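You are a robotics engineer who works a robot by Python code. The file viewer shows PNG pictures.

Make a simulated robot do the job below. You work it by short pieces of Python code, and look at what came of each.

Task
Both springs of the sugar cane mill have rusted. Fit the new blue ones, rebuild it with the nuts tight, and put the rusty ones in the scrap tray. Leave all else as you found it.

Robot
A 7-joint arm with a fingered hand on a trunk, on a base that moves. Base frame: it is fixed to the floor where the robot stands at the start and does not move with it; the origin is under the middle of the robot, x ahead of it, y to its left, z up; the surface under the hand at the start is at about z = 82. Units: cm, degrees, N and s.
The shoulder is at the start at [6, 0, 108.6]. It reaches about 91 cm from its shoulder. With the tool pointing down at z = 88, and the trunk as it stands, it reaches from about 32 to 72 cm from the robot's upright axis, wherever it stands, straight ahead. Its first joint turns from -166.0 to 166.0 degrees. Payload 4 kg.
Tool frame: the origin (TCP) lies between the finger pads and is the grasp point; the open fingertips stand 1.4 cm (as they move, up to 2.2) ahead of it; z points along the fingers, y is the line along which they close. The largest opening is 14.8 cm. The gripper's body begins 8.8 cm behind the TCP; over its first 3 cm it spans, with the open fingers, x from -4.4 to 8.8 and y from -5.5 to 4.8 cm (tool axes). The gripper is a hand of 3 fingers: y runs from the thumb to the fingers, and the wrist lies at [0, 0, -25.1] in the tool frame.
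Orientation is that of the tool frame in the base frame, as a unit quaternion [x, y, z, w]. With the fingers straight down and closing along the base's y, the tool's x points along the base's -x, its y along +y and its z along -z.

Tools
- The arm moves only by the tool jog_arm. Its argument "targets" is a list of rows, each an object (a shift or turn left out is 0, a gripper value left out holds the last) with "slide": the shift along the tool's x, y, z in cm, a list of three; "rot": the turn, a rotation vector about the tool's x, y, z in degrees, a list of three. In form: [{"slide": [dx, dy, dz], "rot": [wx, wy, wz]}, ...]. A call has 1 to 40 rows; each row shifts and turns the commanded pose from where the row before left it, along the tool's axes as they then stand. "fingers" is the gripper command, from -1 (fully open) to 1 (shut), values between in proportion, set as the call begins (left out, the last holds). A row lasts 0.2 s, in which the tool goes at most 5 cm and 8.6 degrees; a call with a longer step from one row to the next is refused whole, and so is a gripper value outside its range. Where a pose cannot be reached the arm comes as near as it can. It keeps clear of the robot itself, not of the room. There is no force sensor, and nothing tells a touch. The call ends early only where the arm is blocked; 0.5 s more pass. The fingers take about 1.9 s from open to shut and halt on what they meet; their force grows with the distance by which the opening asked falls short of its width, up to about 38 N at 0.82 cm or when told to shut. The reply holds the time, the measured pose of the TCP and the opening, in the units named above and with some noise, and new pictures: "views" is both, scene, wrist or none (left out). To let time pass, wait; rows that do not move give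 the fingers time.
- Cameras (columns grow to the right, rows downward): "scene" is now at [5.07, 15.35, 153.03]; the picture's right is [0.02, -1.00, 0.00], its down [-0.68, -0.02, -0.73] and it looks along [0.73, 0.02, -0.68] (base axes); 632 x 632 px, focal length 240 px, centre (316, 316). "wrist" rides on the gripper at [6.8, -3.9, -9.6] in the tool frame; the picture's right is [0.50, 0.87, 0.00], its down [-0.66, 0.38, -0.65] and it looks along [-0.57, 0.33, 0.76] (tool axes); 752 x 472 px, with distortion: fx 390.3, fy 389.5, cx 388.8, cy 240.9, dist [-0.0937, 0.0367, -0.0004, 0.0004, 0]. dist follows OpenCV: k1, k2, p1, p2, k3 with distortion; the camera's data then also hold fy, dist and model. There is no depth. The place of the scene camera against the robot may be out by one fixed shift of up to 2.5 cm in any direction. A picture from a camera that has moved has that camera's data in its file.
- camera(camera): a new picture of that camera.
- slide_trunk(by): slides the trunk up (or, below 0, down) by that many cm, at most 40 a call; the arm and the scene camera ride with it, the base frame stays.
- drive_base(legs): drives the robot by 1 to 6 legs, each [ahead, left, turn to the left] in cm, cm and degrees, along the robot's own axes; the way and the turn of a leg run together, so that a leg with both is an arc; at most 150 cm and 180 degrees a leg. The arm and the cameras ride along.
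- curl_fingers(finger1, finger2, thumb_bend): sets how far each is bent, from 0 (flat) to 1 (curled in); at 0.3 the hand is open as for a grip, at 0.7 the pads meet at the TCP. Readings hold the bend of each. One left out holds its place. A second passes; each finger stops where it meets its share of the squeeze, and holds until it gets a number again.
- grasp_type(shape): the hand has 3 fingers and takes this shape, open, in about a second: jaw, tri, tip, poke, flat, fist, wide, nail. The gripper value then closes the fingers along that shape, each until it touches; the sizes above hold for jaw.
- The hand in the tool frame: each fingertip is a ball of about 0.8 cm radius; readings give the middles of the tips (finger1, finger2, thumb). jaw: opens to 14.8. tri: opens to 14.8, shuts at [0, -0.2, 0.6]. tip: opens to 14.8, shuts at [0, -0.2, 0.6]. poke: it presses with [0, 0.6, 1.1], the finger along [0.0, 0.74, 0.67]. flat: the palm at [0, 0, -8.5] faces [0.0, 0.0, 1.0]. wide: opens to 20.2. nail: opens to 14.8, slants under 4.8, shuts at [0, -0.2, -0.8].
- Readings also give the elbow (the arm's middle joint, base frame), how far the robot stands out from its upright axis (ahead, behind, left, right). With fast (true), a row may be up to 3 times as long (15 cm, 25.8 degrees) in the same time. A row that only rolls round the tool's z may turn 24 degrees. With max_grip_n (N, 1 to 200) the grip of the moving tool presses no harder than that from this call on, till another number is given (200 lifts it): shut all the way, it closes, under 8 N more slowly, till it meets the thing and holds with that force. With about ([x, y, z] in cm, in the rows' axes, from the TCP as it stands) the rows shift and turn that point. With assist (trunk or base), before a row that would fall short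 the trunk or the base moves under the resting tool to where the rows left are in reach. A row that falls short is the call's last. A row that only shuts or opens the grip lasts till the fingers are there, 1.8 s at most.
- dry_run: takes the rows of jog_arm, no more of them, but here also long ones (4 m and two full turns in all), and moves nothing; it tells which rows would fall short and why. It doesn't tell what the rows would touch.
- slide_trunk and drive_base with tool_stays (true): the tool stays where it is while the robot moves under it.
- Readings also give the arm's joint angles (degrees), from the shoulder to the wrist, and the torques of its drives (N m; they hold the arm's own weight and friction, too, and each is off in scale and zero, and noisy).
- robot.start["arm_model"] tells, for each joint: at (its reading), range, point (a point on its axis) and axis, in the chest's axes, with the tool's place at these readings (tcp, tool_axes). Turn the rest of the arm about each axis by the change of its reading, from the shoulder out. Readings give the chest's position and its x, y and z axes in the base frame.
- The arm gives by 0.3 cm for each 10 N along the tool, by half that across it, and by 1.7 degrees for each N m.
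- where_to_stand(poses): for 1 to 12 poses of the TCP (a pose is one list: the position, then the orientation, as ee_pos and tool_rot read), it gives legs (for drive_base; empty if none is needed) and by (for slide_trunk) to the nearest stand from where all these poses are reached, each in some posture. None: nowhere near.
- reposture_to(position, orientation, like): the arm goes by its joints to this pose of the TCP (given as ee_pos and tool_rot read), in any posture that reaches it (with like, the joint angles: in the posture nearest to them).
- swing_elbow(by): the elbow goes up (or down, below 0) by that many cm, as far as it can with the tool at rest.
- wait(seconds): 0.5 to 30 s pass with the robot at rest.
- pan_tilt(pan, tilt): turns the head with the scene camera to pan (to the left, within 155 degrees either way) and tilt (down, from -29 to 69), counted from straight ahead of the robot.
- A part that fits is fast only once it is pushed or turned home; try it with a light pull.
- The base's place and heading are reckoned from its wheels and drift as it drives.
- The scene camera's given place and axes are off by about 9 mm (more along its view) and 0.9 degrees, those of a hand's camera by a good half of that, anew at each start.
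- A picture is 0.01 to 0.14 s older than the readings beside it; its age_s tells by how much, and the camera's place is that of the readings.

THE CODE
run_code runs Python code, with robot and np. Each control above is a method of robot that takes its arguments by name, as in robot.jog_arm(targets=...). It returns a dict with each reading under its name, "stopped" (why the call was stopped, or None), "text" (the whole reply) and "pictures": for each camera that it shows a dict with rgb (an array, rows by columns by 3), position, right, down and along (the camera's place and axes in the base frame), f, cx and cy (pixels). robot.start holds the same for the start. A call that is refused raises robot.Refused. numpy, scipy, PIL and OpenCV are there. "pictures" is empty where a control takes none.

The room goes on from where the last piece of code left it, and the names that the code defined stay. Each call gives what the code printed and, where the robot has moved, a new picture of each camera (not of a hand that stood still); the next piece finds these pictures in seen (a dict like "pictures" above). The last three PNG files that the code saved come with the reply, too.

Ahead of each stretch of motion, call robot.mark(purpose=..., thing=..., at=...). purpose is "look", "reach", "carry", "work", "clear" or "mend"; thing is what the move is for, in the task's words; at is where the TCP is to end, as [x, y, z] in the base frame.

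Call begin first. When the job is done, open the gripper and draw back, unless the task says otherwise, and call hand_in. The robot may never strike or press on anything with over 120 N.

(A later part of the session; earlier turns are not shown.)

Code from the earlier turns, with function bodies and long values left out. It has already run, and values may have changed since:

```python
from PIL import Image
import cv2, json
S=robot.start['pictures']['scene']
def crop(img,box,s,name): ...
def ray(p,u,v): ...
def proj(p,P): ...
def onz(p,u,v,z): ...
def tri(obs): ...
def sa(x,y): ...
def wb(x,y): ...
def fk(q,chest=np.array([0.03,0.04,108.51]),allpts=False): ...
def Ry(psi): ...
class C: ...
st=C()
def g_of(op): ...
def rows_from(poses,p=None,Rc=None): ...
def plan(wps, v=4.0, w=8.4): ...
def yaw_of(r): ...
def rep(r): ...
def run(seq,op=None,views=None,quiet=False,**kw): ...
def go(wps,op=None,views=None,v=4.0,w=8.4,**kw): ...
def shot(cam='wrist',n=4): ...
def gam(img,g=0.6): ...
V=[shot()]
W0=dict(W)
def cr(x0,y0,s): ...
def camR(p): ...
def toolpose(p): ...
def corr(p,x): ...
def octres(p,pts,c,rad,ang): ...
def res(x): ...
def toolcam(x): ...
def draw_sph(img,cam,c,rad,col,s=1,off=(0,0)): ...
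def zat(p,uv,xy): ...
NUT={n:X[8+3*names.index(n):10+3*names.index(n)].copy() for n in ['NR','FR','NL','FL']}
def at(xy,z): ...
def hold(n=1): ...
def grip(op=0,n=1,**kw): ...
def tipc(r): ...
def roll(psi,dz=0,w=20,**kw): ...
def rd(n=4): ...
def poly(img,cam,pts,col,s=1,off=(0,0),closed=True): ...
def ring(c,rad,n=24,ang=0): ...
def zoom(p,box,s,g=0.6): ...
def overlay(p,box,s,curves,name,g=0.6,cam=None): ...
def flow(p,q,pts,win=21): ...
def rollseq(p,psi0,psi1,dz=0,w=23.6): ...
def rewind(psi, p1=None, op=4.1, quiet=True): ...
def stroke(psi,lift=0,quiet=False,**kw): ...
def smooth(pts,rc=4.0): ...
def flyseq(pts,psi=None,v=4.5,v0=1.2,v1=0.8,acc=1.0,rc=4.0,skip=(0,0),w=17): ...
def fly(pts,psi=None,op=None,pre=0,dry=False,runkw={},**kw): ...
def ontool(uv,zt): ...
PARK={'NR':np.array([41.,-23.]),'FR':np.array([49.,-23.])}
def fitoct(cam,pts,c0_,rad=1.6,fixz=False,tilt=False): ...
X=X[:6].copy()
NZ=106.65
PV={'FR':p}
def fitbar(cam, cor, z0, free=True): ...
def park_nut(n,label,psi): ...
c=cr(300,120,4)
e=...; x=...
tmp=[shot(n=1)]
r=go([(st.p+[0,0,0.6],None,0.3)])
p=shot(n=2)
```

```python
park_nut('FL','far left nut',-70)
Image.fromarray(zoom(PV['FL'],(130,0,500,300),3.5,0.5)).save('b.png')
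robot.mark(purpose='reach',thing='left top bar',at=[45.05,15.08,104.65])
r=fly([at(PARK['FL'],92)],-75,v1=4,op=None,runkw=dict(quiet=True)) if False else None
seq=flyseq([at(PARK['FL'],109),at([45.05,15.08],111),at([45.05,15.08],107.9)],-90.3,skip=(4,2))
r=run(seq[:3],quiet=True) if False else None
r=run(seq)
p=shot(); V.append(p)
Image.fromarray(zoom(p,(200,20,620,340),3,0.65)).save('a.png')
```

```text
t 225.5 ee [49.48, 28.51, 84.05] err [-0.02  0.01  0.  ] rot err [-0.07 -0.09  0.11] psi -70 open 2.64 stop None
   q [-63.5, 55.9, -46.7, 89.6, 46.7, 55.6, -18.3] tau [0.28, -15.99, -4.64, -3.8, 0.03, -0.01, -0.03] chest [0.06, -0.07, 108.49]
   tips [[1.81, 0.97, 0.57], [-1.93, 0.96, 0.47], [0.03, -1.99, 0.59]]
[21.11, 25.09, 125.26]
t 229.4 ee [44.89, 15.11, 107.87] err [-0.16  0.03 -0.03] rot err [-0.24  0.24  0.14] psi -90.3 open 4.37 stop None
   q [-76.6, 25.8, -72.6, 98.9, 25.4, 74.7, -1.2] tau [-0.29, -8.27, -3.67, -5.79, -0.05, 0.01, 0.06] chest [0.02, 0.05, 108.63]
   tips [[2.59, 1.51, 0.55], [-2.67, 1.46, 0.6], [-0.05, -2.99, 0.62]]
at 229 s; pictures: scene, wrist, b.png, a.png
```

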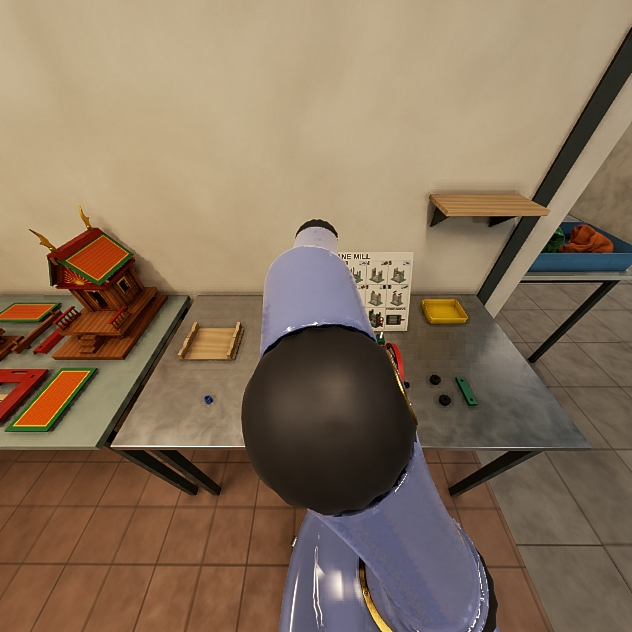

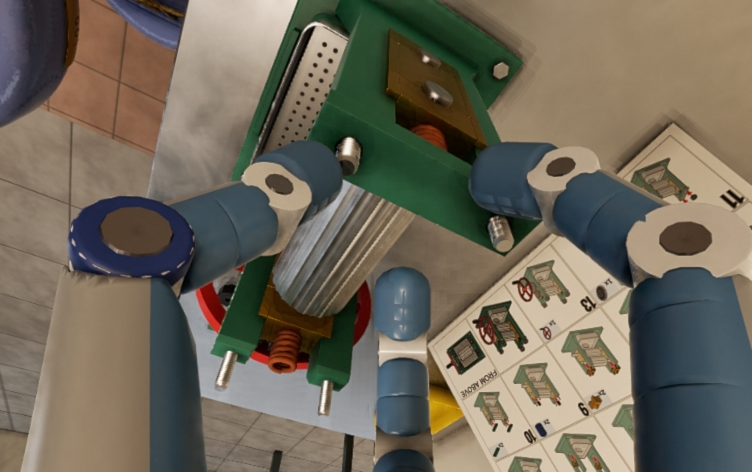

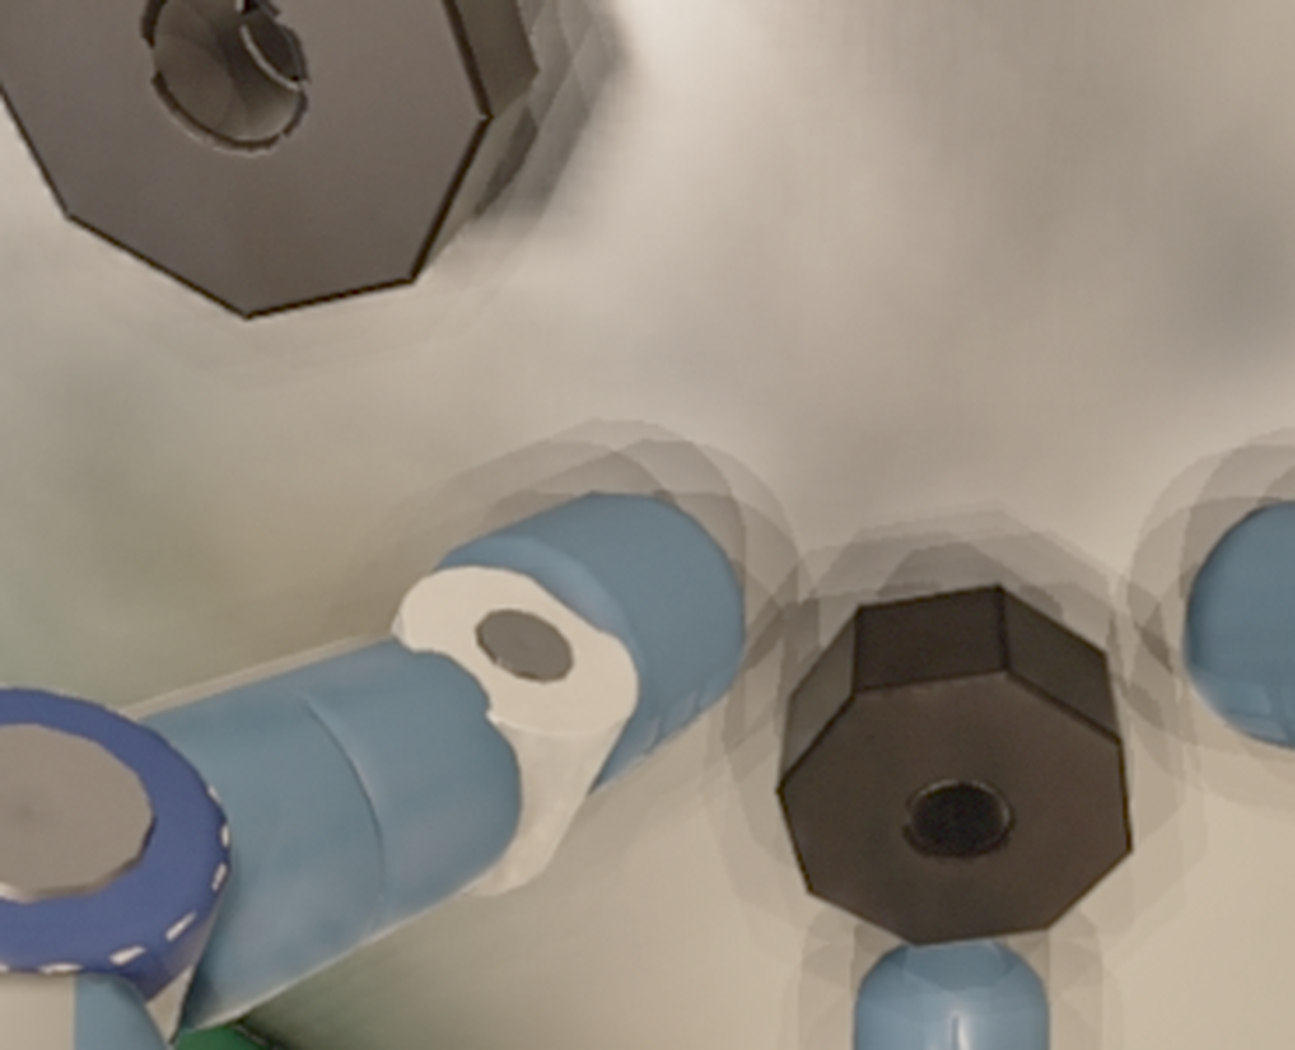

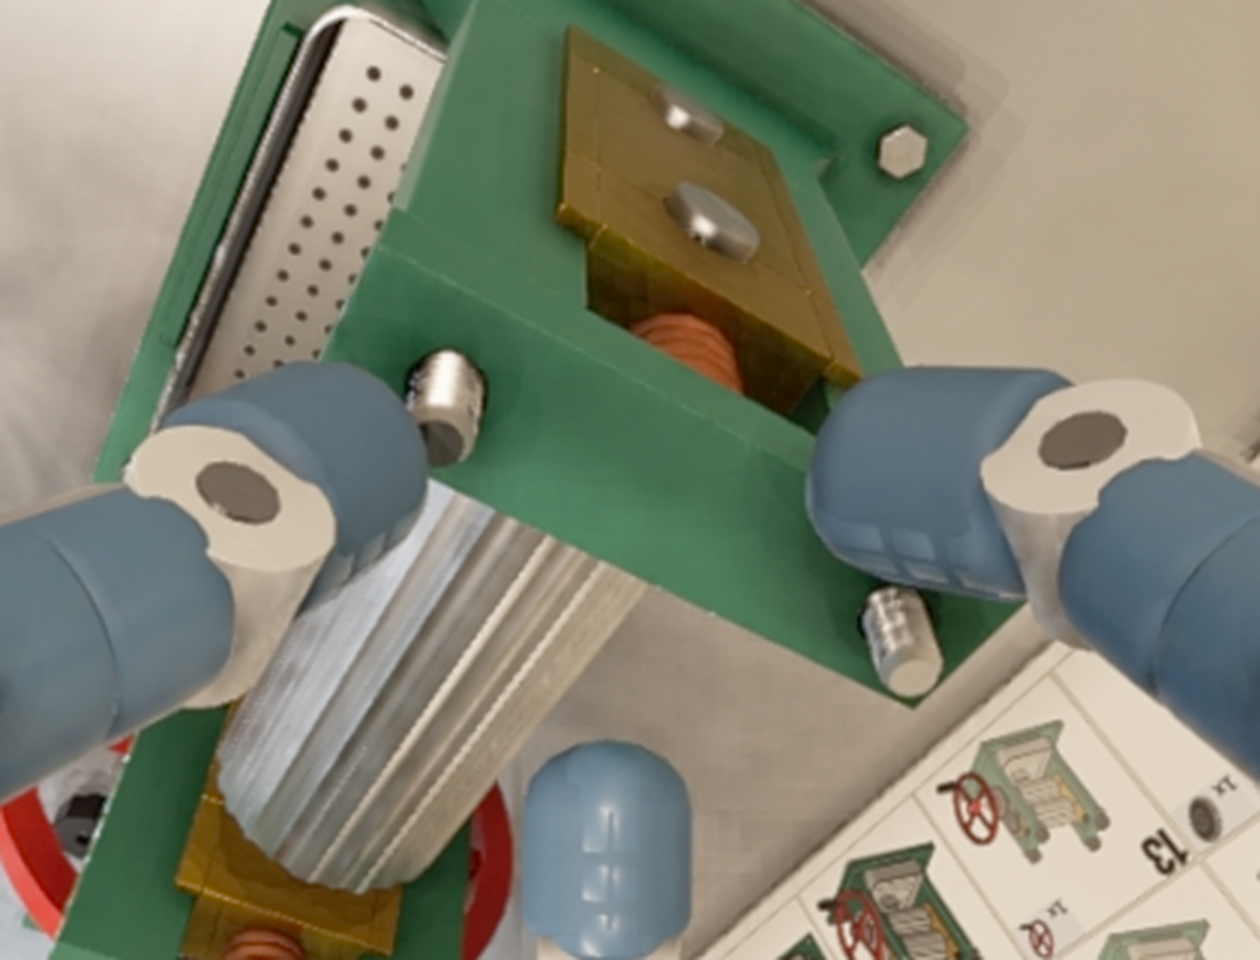

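```python
c=cr(130,0,3.5); pc=corr(PV['FL'],X)
x,e=fitoct(pc,[c(*q) for q in [(854,692),(1005,668),(1120,741),(1131,849),(1049,928),(915,944),(810,892),(781,792)]],(49.5,28.5,84.2)); print(x,e); PARK['FL']=x[:2].copy()
p=V[-1]; pc=corr(p,X); c=cr(200,20,3); PLB=p
print('studs',onz(pc,*c(440,442),106.0),onz(pc,*c(913,677),106.0),'tool',toolpose(p)[0])
seq=hold(1)+plan([(at([45.05,15.08],104.65),None,1.1)])
r=run(seq,op=8.6,max_grip_n=12)
r=run(hold(2),op=0,max_grip_n=12)
robot.mark(purpose='carry',thing='left top bar',at=[44,37.5,83.5])
r=go([(st.p+[0,0,0.8],None,0.4)])
p=shot(n=1); V.append(p)
```

```text
[49.52 28.48 84.23 -6.93  0.    0.  ] 0.5157711188094862
studs [ 42.78  15.07 106.  ] [ 49.45  15.02 106.  ] tool [ 45.04  14.98 107.82]
t 231.3 ee [44.85, 15.08, 104.68] err [-0.2   0.    0.03] rot err [-0.24  0.24  0.14] psi -90.3 open 8.6 stop None
   q [-75.3, 27.3, -70.2, 102.7, 27.1, 69.8, -2.6] tau [-0.4, -9.19, -3.67, -5.2, -0.01, -0.04, 0.04] chest [0.01, 0.04, 108.63]
   tips [[4.34, 2.5, 0.57], [-4.41, 2.51, 0.6], [0.03, -5.13, 0.62]]
t 234.1 ee [44.99, 15.18, 104.48] err [-0.06  0.1  -0.17] rot err [-0.24  0.24  0.14] psi -90.3 open 4.59 stop None
   q [-75.3, 27.3, -70.2, 102.8, 27.2, 69.8, -2.7] tau [0.26, -9.26, -4.0, -6.39, 0.06, -0.5, 0.01] chest [0.0, 0.05, 108.62]
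   tips [[1.7, 0.8, 0.5], [-1.7, 0.85, 0.51], [-0.03, -3.97, 0.49]]
t 235.0 ee [44.8, 15.06, 105.37] err [-0.25 -0.02 -0.08] rot err [-0.16  0.32  0.14] psi -90.3 open 4.61 stop None
   q [-75.9, 27.3, -71.3, 102.0, 27.1, 71.1, -2.7] tau [0.44, -9.18, -4.18, -7.44, 0.17, -0.76, 0.05] chest [-0.01, 0.05, 108.65]
   tips [[1.65, 0.97, 0.5], [-1.7, 0.85, 0.51], [-0.03, -3.97, 0.49]]
at 235 s; pictures: scene, wrist
```

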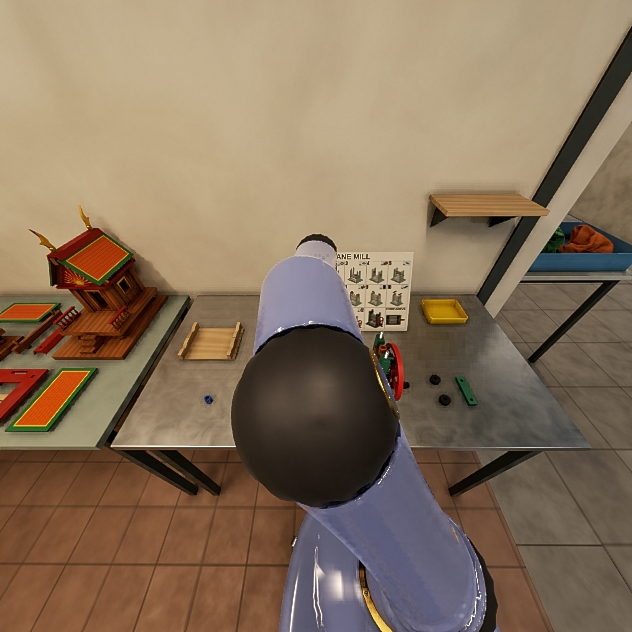

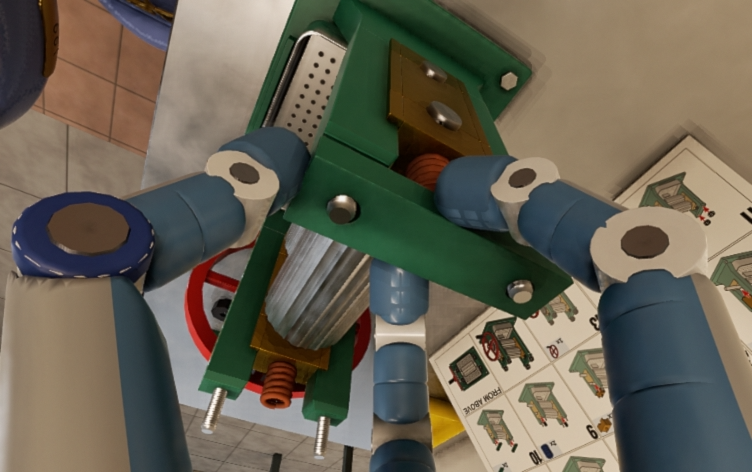

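```python
r=go([(at(st.p,108.2),None,0.55)],op=0,max_grip_n=9)
p=shot(n=3); V.append(p); PSPL=p
Image.fromarray(zoom(p,(200,40,620,360),3,0.65)).save('a.png')
Image.fromarray(zoom(V[-2],(180,330,380,472),6,0.65)).save('b.png')
```

```text
t 236.5 ee [44.89, 14.99, 108.18] err [-0.16 -0.09 -0.02] rot err [-0.24  0.24  0.14] psi -90.3 open 4.51 stop None
   q [-76.7, 25.4, -72.6, 98.5, 24.9, 75.1, -0.9] tau [0.17, -9.19, -3.53, -6.34, -0.04, 0.06, 0.01] chest [0.03, 0.05, 108.65]
   tips [[1.72, 1.04, 0.71], [-1.86, 0.99, 0.61], [0.01, -3.95, 0.5]]
at 236 s; pictures: scene, wrist, a.png, b.png
```

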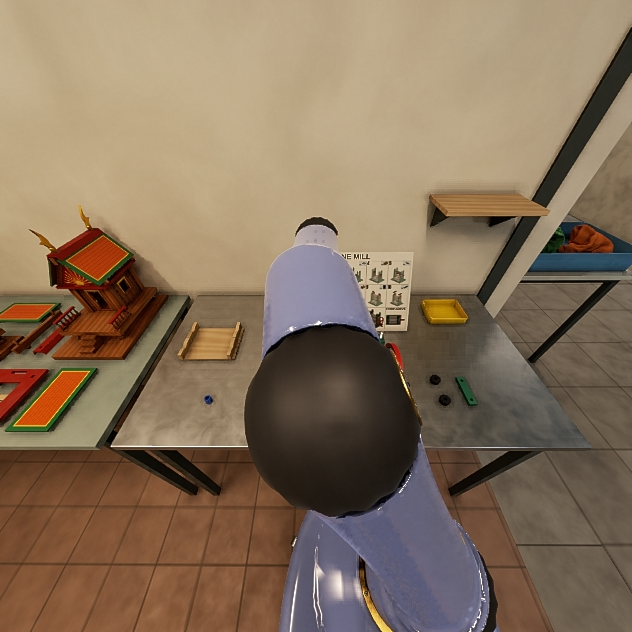

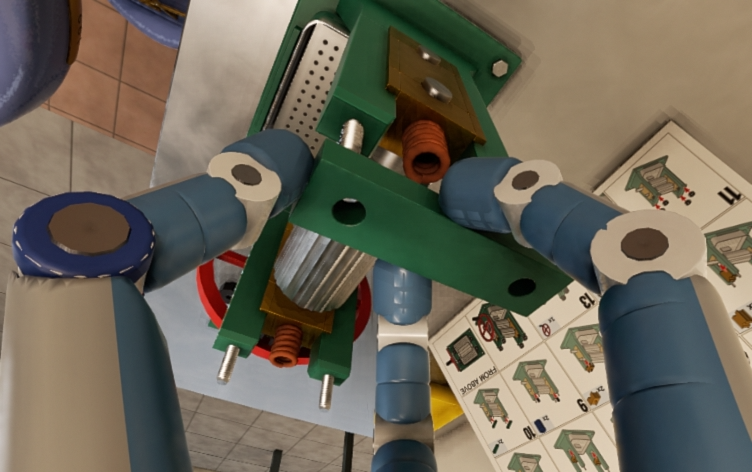

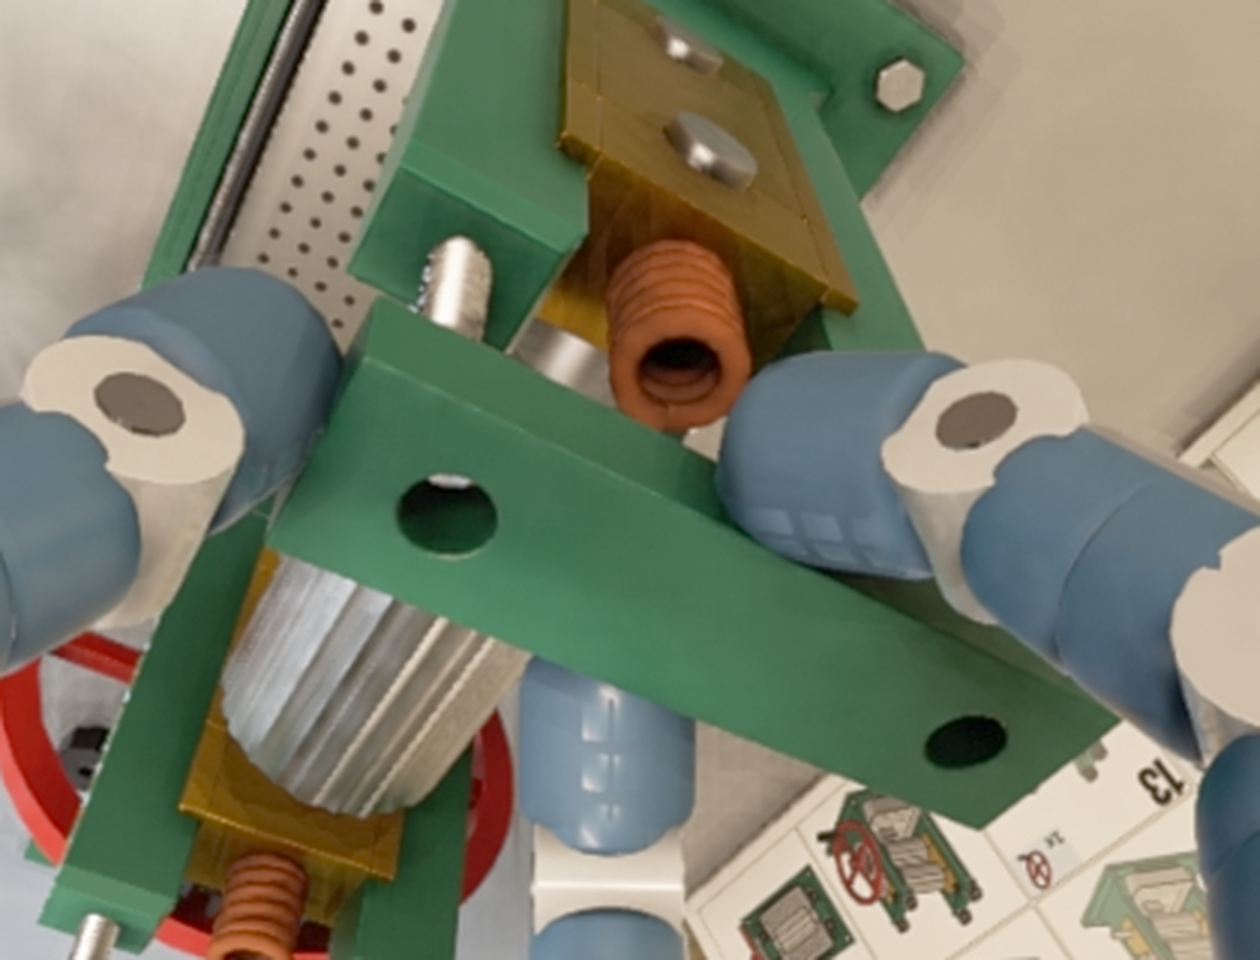

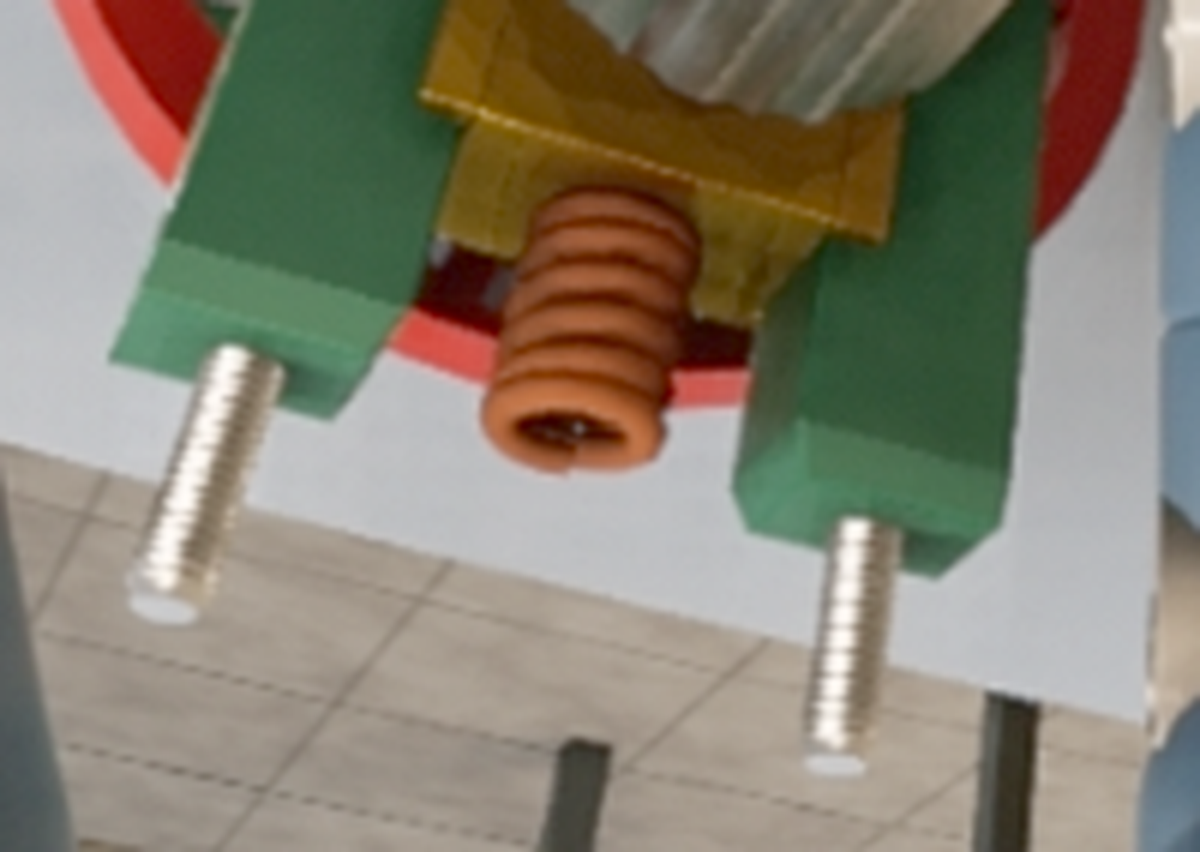

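```python
seq=flyseq([at(st.p,111.5),at([44,36],107),at([44,37.5],84.6)],-89,skip=(3,3),v1=1.0)+[(at([44,37.5],84.0),-89),(at([44,37.5],83.5),-89)]
r=run(seq); print(r['elbow'])
robot.mark(purpose='clear',thing='left top bar',at=[44,37.5,90])
r=run(hold(1),op=7.6,max_grip_n=12)
p=shot(n=3); V.append(p); PV['barL']=p
Image.fromarray(zoom(p,(200,40,620,360),3,0.65)).save('a.png')
pS=[q for q in V if abs(q['cmd'][0][2]-105.45)<.01 and q['cmd'][0][1]>10][0]; pc=corr(pS,X); c=cr(180,330,6)
def ony(cam,uv,y):
    o,d=ray(cam,*uv); return o+d*(y-o[1])/d[1]
for nm,uv,y in [('stud N top',(164,608),-1.95),('stud F top',(834,766),-1.95),('stud N foot',(243,366),-1.95),('stud F foot',(866,535),-1.95),('spring top ring',(573,428),-1.95),('spring L',(482,412),-1.95),('spring R',(667,432),-1.95),('spring foot front',(612,186),-0.95),
    ('post N inner top front',(364,350),-1.15),('post N inner chamfer low',(405,307),-0.8),('post F inner top front',(810,482),-1.15),('post F inner chamfer low',(806,420),-0.8),('flange N',(422,97),-0.4),('flange F',(884,240),-0.4)]:
    print(nm,ony(pc,c(*uv),y))
```

```text
t 240.0 ee [43.92, 37.4, 83.56] err [-0.08 -0.1   0.06] rot err [ 0.08  0.08 -0.35] psi -89 open 4.44 stop None
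   q [-75.1, 59.7, -49.4, 85.8, 50.2, 58.6, 11.7] tau [-0.22, -16.82, -5.24, -3.7, 0.02, -0.09, 0.01] chest [0.01, 0.05, 108.61]
   tips [[1.66, 1.11, 0.62], [-1.64, 1.02, 0.51], [-0.05, -3.72, 0.48]]
[16.55, 28.55, 123.77]
t 242.2 ee [43.92, 37.41, 83.56] err [-0.08 -0.09  0.06] rot err [ 0.08  0.08 -0.35] psi -89 open 7.64 stop None
   q [-75.2, 59.6, -49.4, 85.8, 50.2, 58.5, 11.8] tau [-0.13, -15.54, -4.81, -4.0, 0.05, 0.13, 0.04] chest [0.01, 0.05, 108.61]
   tips [[4.03, 2.36, 0.62], [-3.93, 2.25, 0.62], [-0.05, -4.67, 0.59]]
stud N top [ 42.7   -1.95 106.05]
stud F top [ 49.35  -1.95 106.08]
stud N foot [ 42.68  -1.95 103.66]
stud F foot [ 49.38  -1.95 103.69]
spring top ring [ 46.04  -1.95 103.37]
spring L [ 45.08  -1.95 103.46]
spring R [ 47.02  -1.95 103.15]
spring foot front [ 45.64  -0.95 101.15]
post N inner top front [ 43.66  -1.15 103.56]
post N inner chamfer low [ 43.88  -0.8  103.19]
post F inner top front [ 48.4   -1.15 103.66]
post F inner chamfer low [ 48.14  -0.8  103.19]
flange N [ 43.39  -0.4  101.15]
flange F [ 48.58  -0.4  101.15]
at 242 s; pictures: scene, wrist, a.png
```

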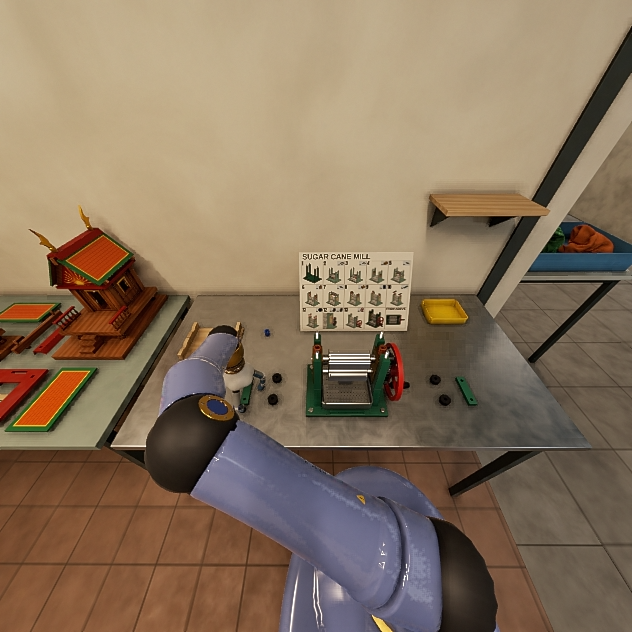

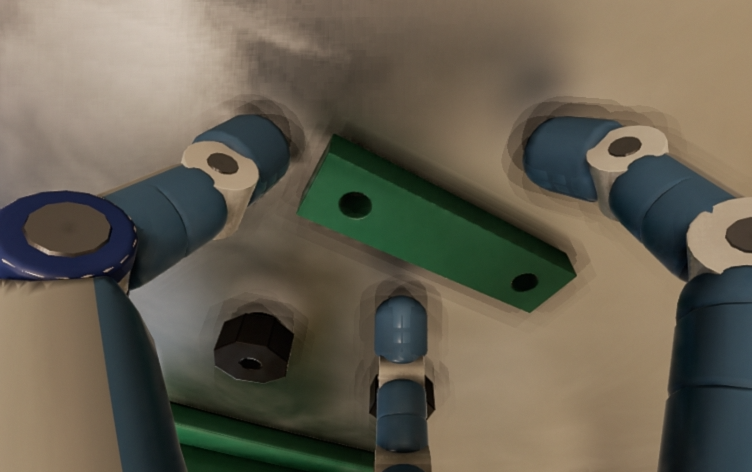

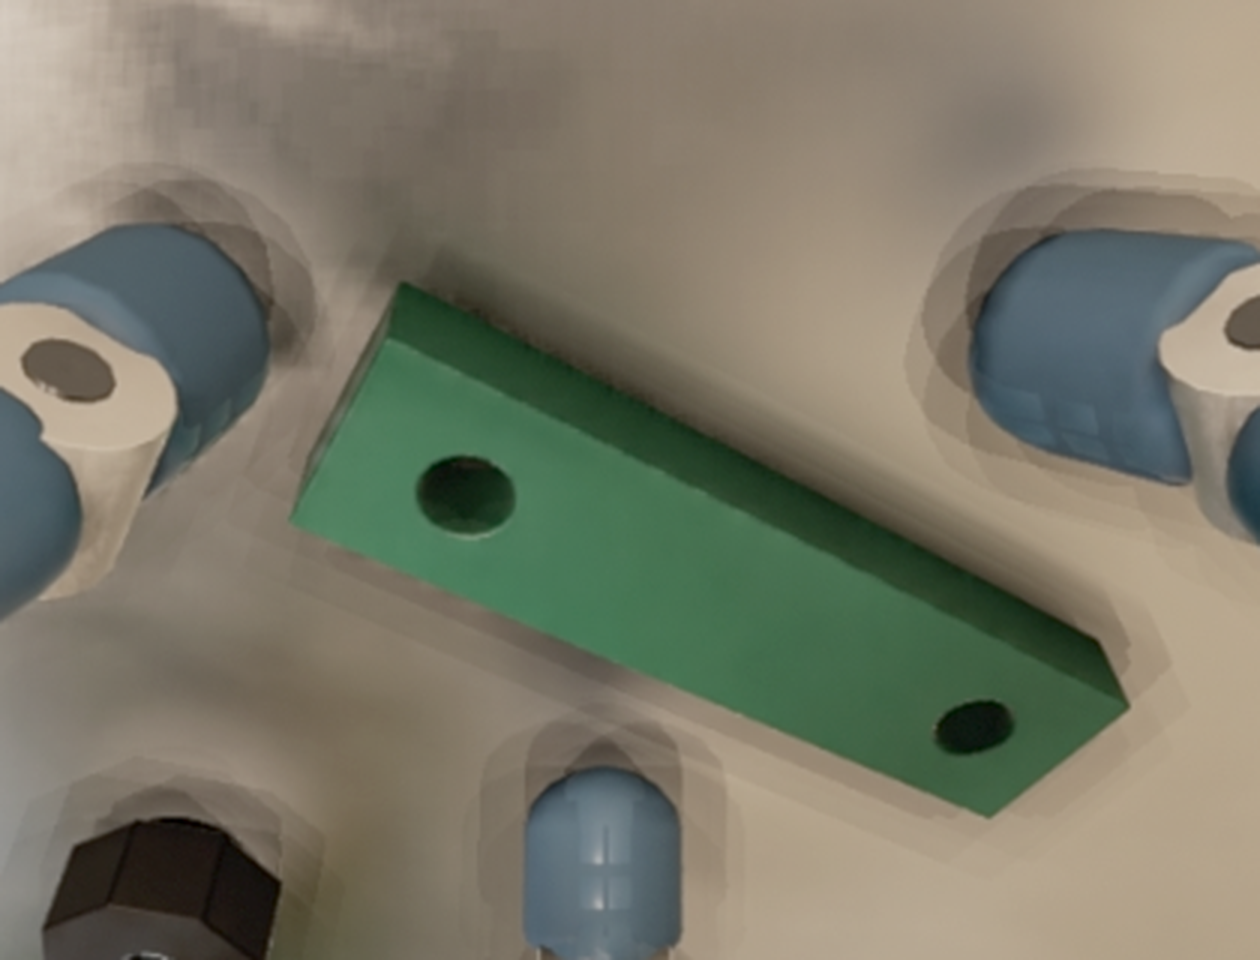

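```python
L2,W2,H2=4.72,1.185,3.355
p=V[-1]; pc=corr(p,X); c=cr(200,40,3)
cor=[((-L2,W2,0),c(386,337)),((-L2,-W2,0),c(290,520)),((L2,W2,0),c(1131,708)),((L2,-W2,0),c(989,818)),((-L2,W2,-1),c(402,282)),((L2,W2,-1),c(1099,640)),((-H2,0,0),c(466,497)),((H2,0,0),c(974,727))]
x,f=fitbar(pc,cor,[45,37,83,0,0,0]); print(x,f); BARL=x.copy()
def hullview(p,name,s=1.6):
    pc=corr(p,X) if 'dist' in p else p
    big=zoom(p,(0,0,p['rgb'].shape[1],p['rgb'].shape[0]),s,0.7)
    for z,col in [(92,(255,0,0)),(84,(0,255,0)),(76,(255,255,0))]:
        for rad in (20,):
            pts=ring([0,0,z],rad,60); d=(pts-pc['position'])@pc['along']
            uv=proj(pc,pts); xn=np.linalg.norm(np.c_[(pts-pc['position'])@pc['right'],(pts-pc['position'])@pc['down']],axis=1)/np.maximum(d,1e-3)
            for q,dd,xx in zip(uv,d,xn):
                if dd>0 and xx<1.5: cv2.circle(big,tuple(int(v) for v in q*s),2,col,-1)
    Image.fromarray(big).save(name)
hullview(V[5],'a.png'); hullview(V[2],'b.png'); hullview(PLB,'c.png')
for z in (76,82,88,94):
    print(z,'scene',onz(S,370,466,z),'W0',[onz(corr(W0,X),*q,z)[:2] for q in [(580,47),(620,70),(660,78)]],'PLB',[onz(corr(PLB,X),*q,z)[:2] for q in [(76,30),(66,68),(40,105)]])
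print('table edge',onz(corr(PLB,X),188,5,82.2),onz(corr(PLB,X),150,190,82.2),onz(corr(V[0],X),237,2,82.2),onz(corr(V[0],X),183,299,82.2))
```

```text
[45.4  37.61 83.45  0.24  0.64  1.  ] [ 0.88 -0.11 -0.64  0.52 -0.27 -0.88 -0.5  -0.85 -0.5   0.73  0.81  2.   -0.21 -1.08  0.42 -0.31  0.01  0.02]
76 scene [26.34  0.6  76.  ] W0 [array([22.37,  8.51]), array([21.47, 16.04]), array([19.03, 22.22])] PLB [array([17.58, -1.28]), array([16.73, -5.9 ]), array([ 14.11, -11.93])]
82 scene [24.69  1.75 82.  ] W0 [array([22.5 ,  5.39]), array([21.71, 12.14]), array([19.51, 17.68])] PLB [array([20.98,  2.03]), array([20.25, -1.91]), array([18.01, -7.06])]
88 scene [23.03  2.9  88.  ] W0 [array([22.64,  2.27]), array([21.94,  8.24]), array([20.  , 13.14])] PLB [array([24.38,  5.35]), array([23.78,  2.08]), array([21.92, -2.19])]
94 scene [21.37  4.05 94.  ] W0 [array([22.78, -0.85]), array([22.17,  4.34]), array([20.48,  8.61])] PLB [array([27.78,  8.66]), array([27.3 ,  6.07]), array([25.83,  2.68])]
table edge [29.19  8.66 82.2 ] [ 29.18 -11.85  82.2 ] [29.05 -7.08 82.2 ] [ 29.07 -57.59  82.2 ]
at 242 s; pictures: a.png, b.png, c.png
```

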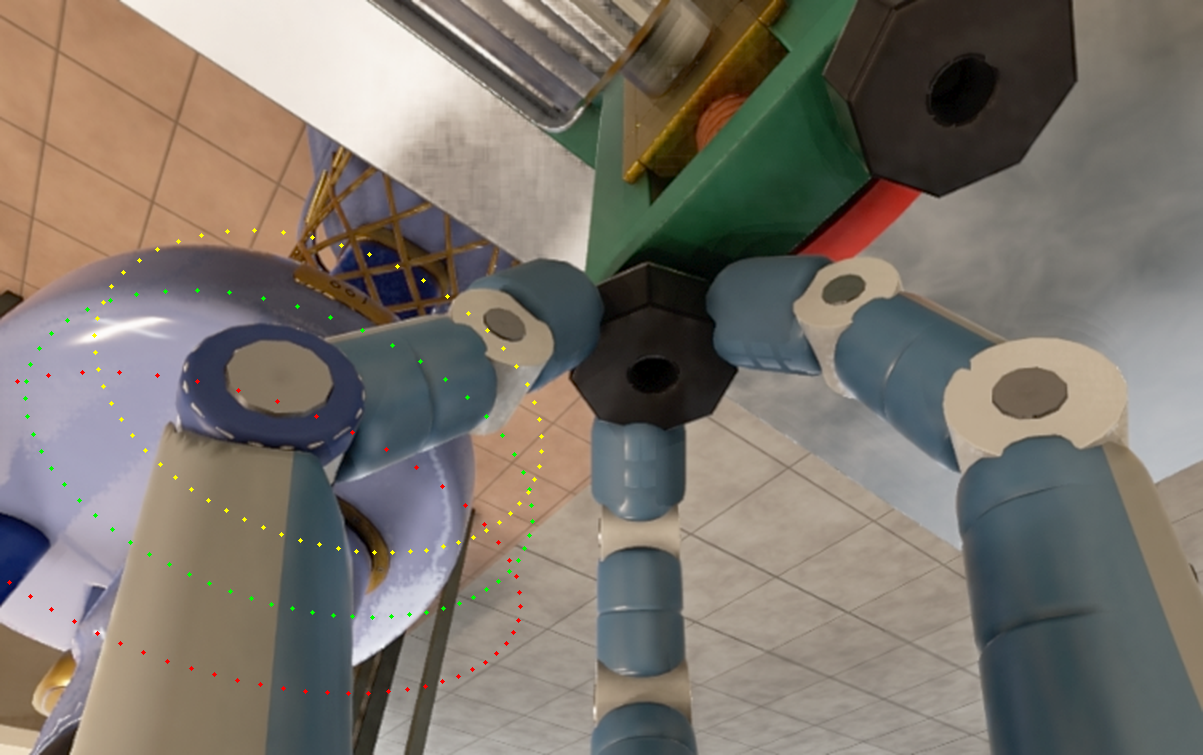

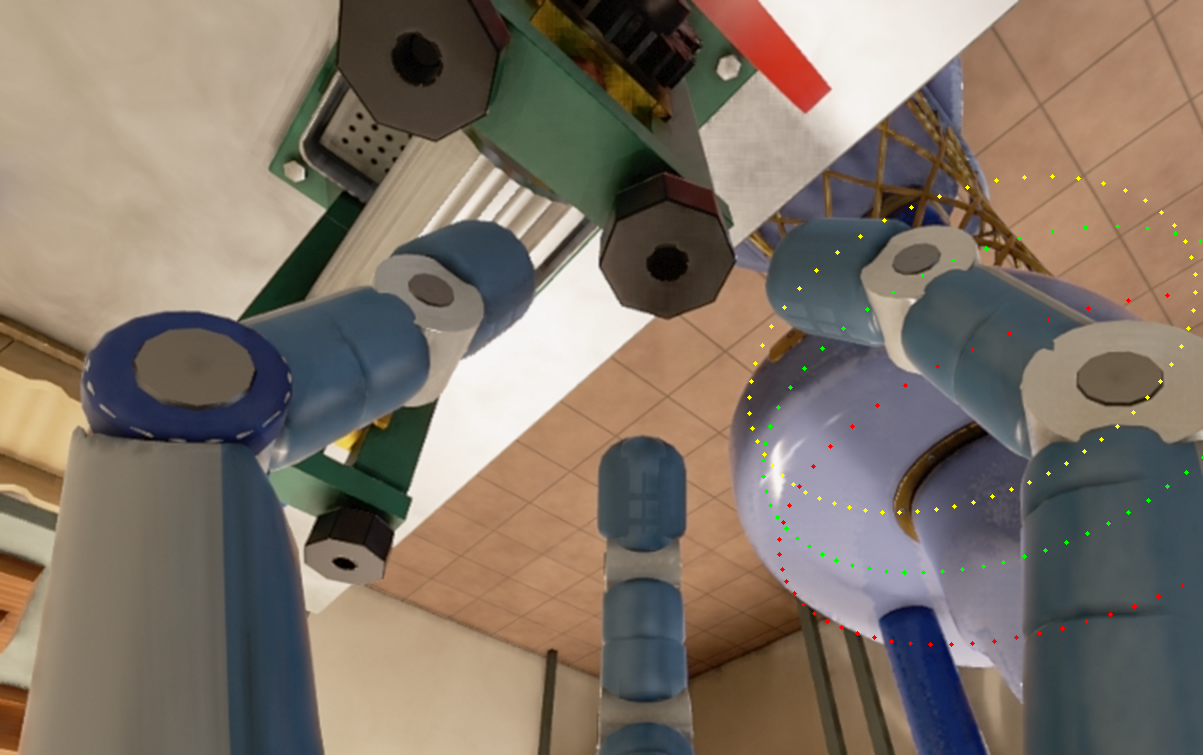

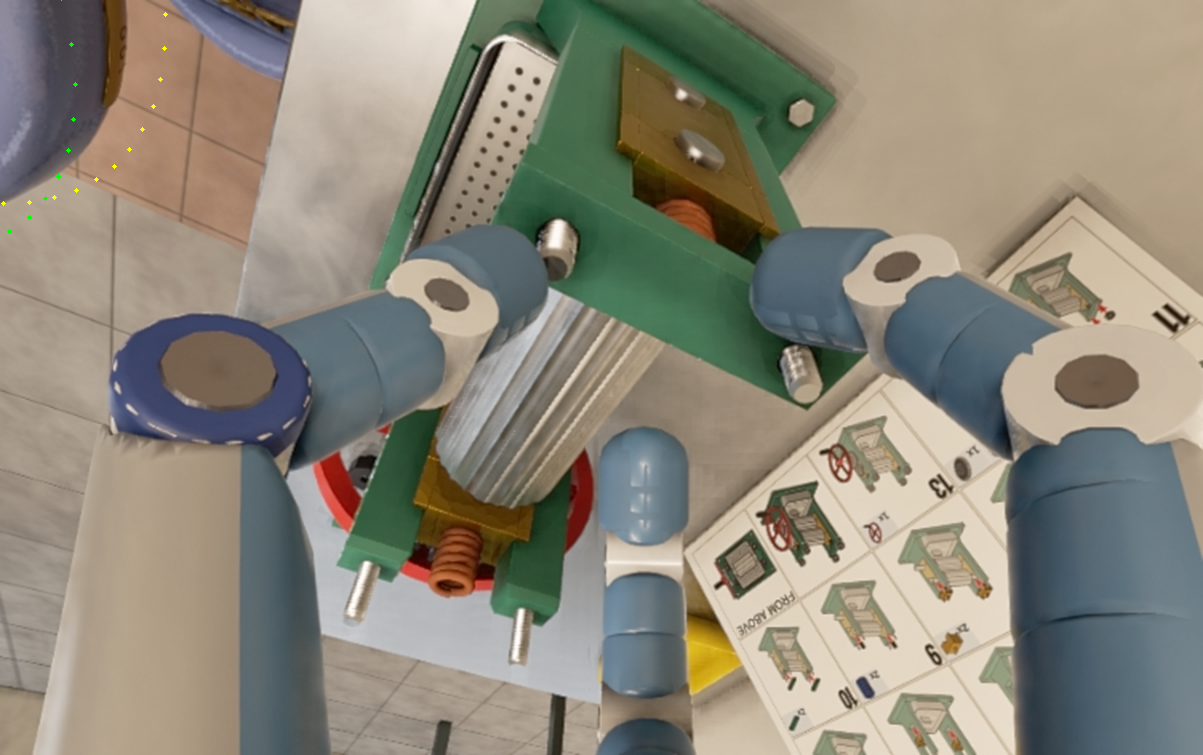

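```python
c=cr(200,40,3)
SL=onz(corr(PSPL,X),*c(679,369),103.3); print('left spring',SL)
SP={'L':np.array([46.12,15.06]),'R':np.array([46.1,-1.92])}
robot.mark(purpose='reach',thing='left rusty spring',at=[46.12,14.3,103.6])
seq=flyseq([at([44,37.5],108),at(SP['L']+[0,-0.75],113),at(SP['L']+[0,-0.75],108)],-180.3,skip=(4,2))
r=run(seq[:3],quiet=True) if False else None
r=run(seq,fast=True)
p=shot(); V.append(p)
Image.fromarray(zoom(p,(240,20,580,300),4,0.65)).save('a.png')
```

```text
left spring [ 45.98  15.2  103.3 ]
t 245.4 ee [45.97, 14.47, 107.9] err [-0.15  0.16 -0.1 ] rot err [-0.23  0.23 -0.16] psi -180.3 open 7.63 stop None
   q [-77.8, 40.9, -88.4, 97.2, 41.0, 83.7, 74.7] tau [-0.13, -9.99, -5.55, -4.72, -0.08, -0.1, 0.0] chest [0.02, 0.05, 108.66]
   tips [[4.03, 2.36, 0.62], [-3.93, 2.25, 0.62], [-0.05, -4.67, 0.59]]
at 245 s; pictures: scene, wrist, a.png
```

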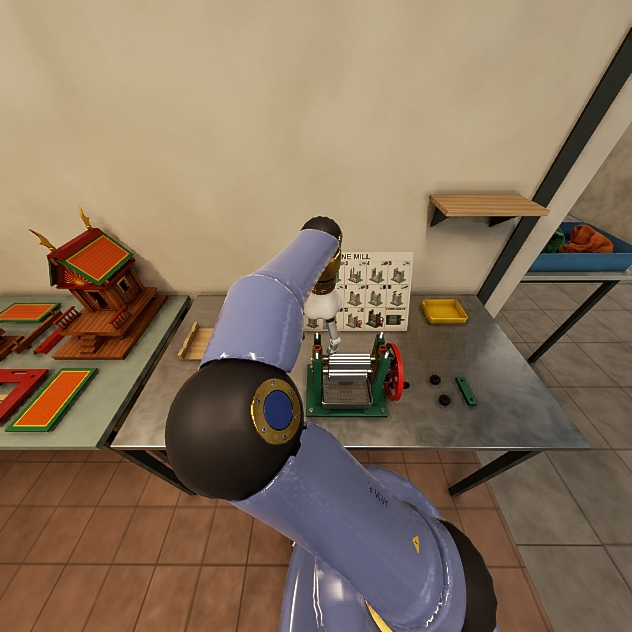

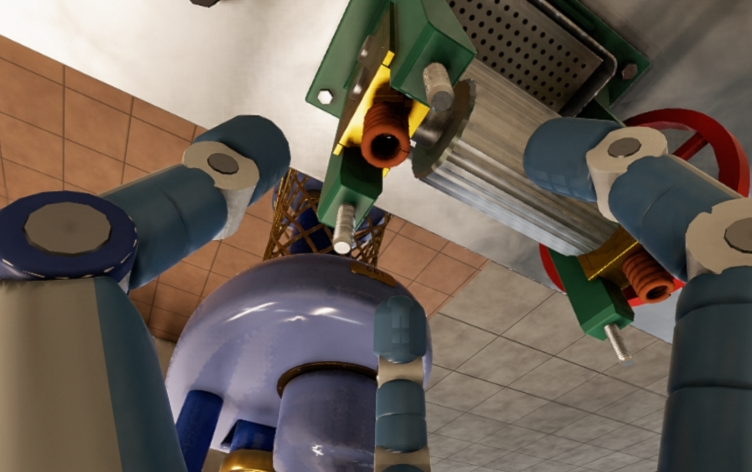

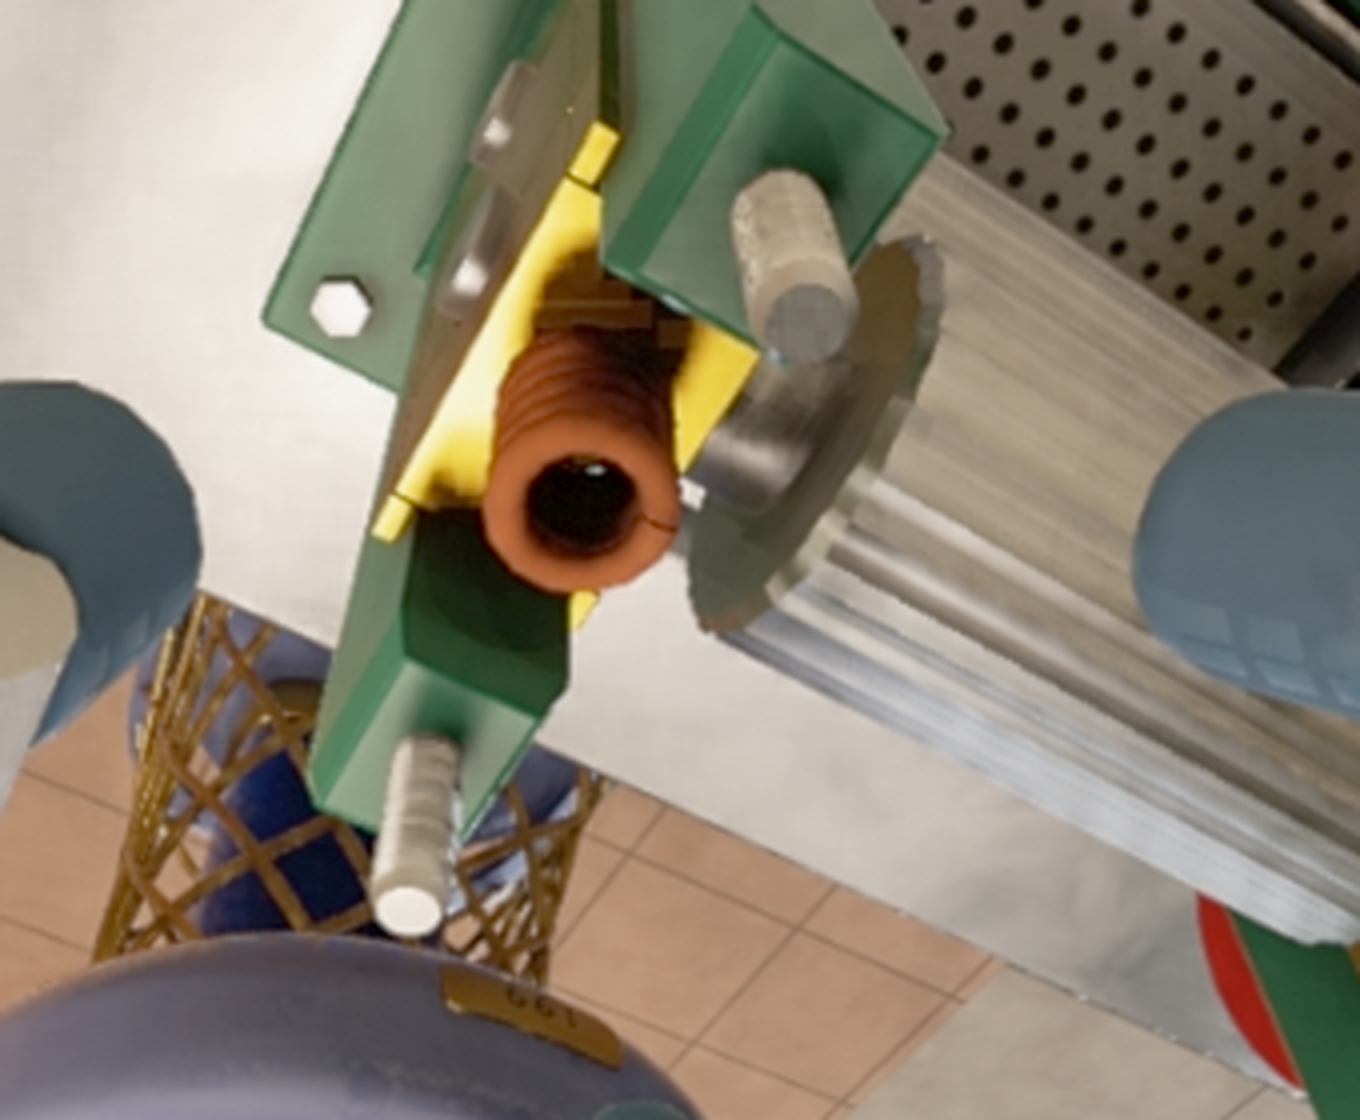

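```python
p=V[-1]; pc=corr(p,X); c=cr(240,20,4); t=toolpose(p)[0]; print('tool',t)
sF=onz(pc,*c(807,323),106.03); sN=onz(pc,*c(409,910),106.03); sp=onz(pc,*c(582,503),103.3)
print(sF,sN,(sF+sN)/2,sp, tri([(pc,*c(582,503)),(corr(PSPL,X),*cr(200,40,3)(679,369))]))
print('pin glint',zat(pc,c(594,469),sp[:2]))
print('post corners',[onz(pc,*c(*q),103.67) for q in [(640,278),(783,37),(937,140),(450,675),(536,713),(325,812)]],[onz(pc,*c(*q),103.2) for q in [(603,258),(404,653),(567,685)]])
```

```text
tool [ 46.02  14.25 108.01]
[ 49.44  15.03 106.03] [ 42.74  15.09 106.03] [ 46.09  15.06 106.03] [ 46.11  15.08 103.3 ] (array([ 46.04,  15.08, 103.12]), [0.039312393873844616, 0.039312393873848724])
pin glint [ 46.16  14.98 102.56]
post corners [array([ 48.42,  15.8 , 103.67]), array([ 50.67,  15.8 , 103.67]), array([ 50.65,  14.26, 103.67]), array([ 43.89,  15.4 , 103.67]), array([ 43.91,  14.4 , 103.67]), array([ 41.57,  15.81, 103.67])] [array([ 48.27,  16.08, 103.2 ]), array([ 43.6 ,  15.84, 103.2 ]), array([ 44.1 ,  14.14, 103.2 ])]
at 245 s; pictures: none, as the robot has not moved
```

```python
r=go([(at([46.15,14.27],106.5),None,0.8),(at([46.15,14.27],103.5),None,1.0)],op=3.9,max_grip_n=12)
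V.append(shot(n=1))
r=run(hold(2),op=0,max_grip_n=7)
p=shot(n=2); V.append(p)
Image.fromarray(np.hstack([zoom(q,(280,90,540,330),3,0.6) for q in V[-2:]])).save('a.png')
```

```text
t 246.8 ee [45.91, 14.42, 103.53] err [-0.24  0.15  0.03] rot err [-0.23  0.23 -0.04] psi -180.3 open 3.84 stop None
   q [-77.3, 43.4, -85.5, 102.3, 44.2, 78.1, 72.3] tau [-0.36, -10.68, -5.62, -4.41, -0.03, -0.1, -0.02] chest [0.1, 0.02, 108.5]
   tips [[1.9, 1.18, 0.42], [-2.03, 1.14, 0.35], [-0.01, -2.55, 0.5]]
t 248.7 ee [45.91, 14.42, 103.54] err [-0.24  0.15  0.04] rot err [-0.23  0.23 -0.04] psi -180.3 open 1.58 stop None
   q [-77.3, 43.4, -85.5, 102.3, 44.2, 78.1, 72.3] tau [0.2, -10.35, -5.73, -4.72, -0.02, -0.1, 0.02] chest [0.1, 0.02, 108.51]
   tips [[0.79, 0.57, 0.48], [-0.67, 0.56, 0.56], [0.02, -2.36, 0.63]]
at 249 s; pictures: scene, wrist, a.png
```

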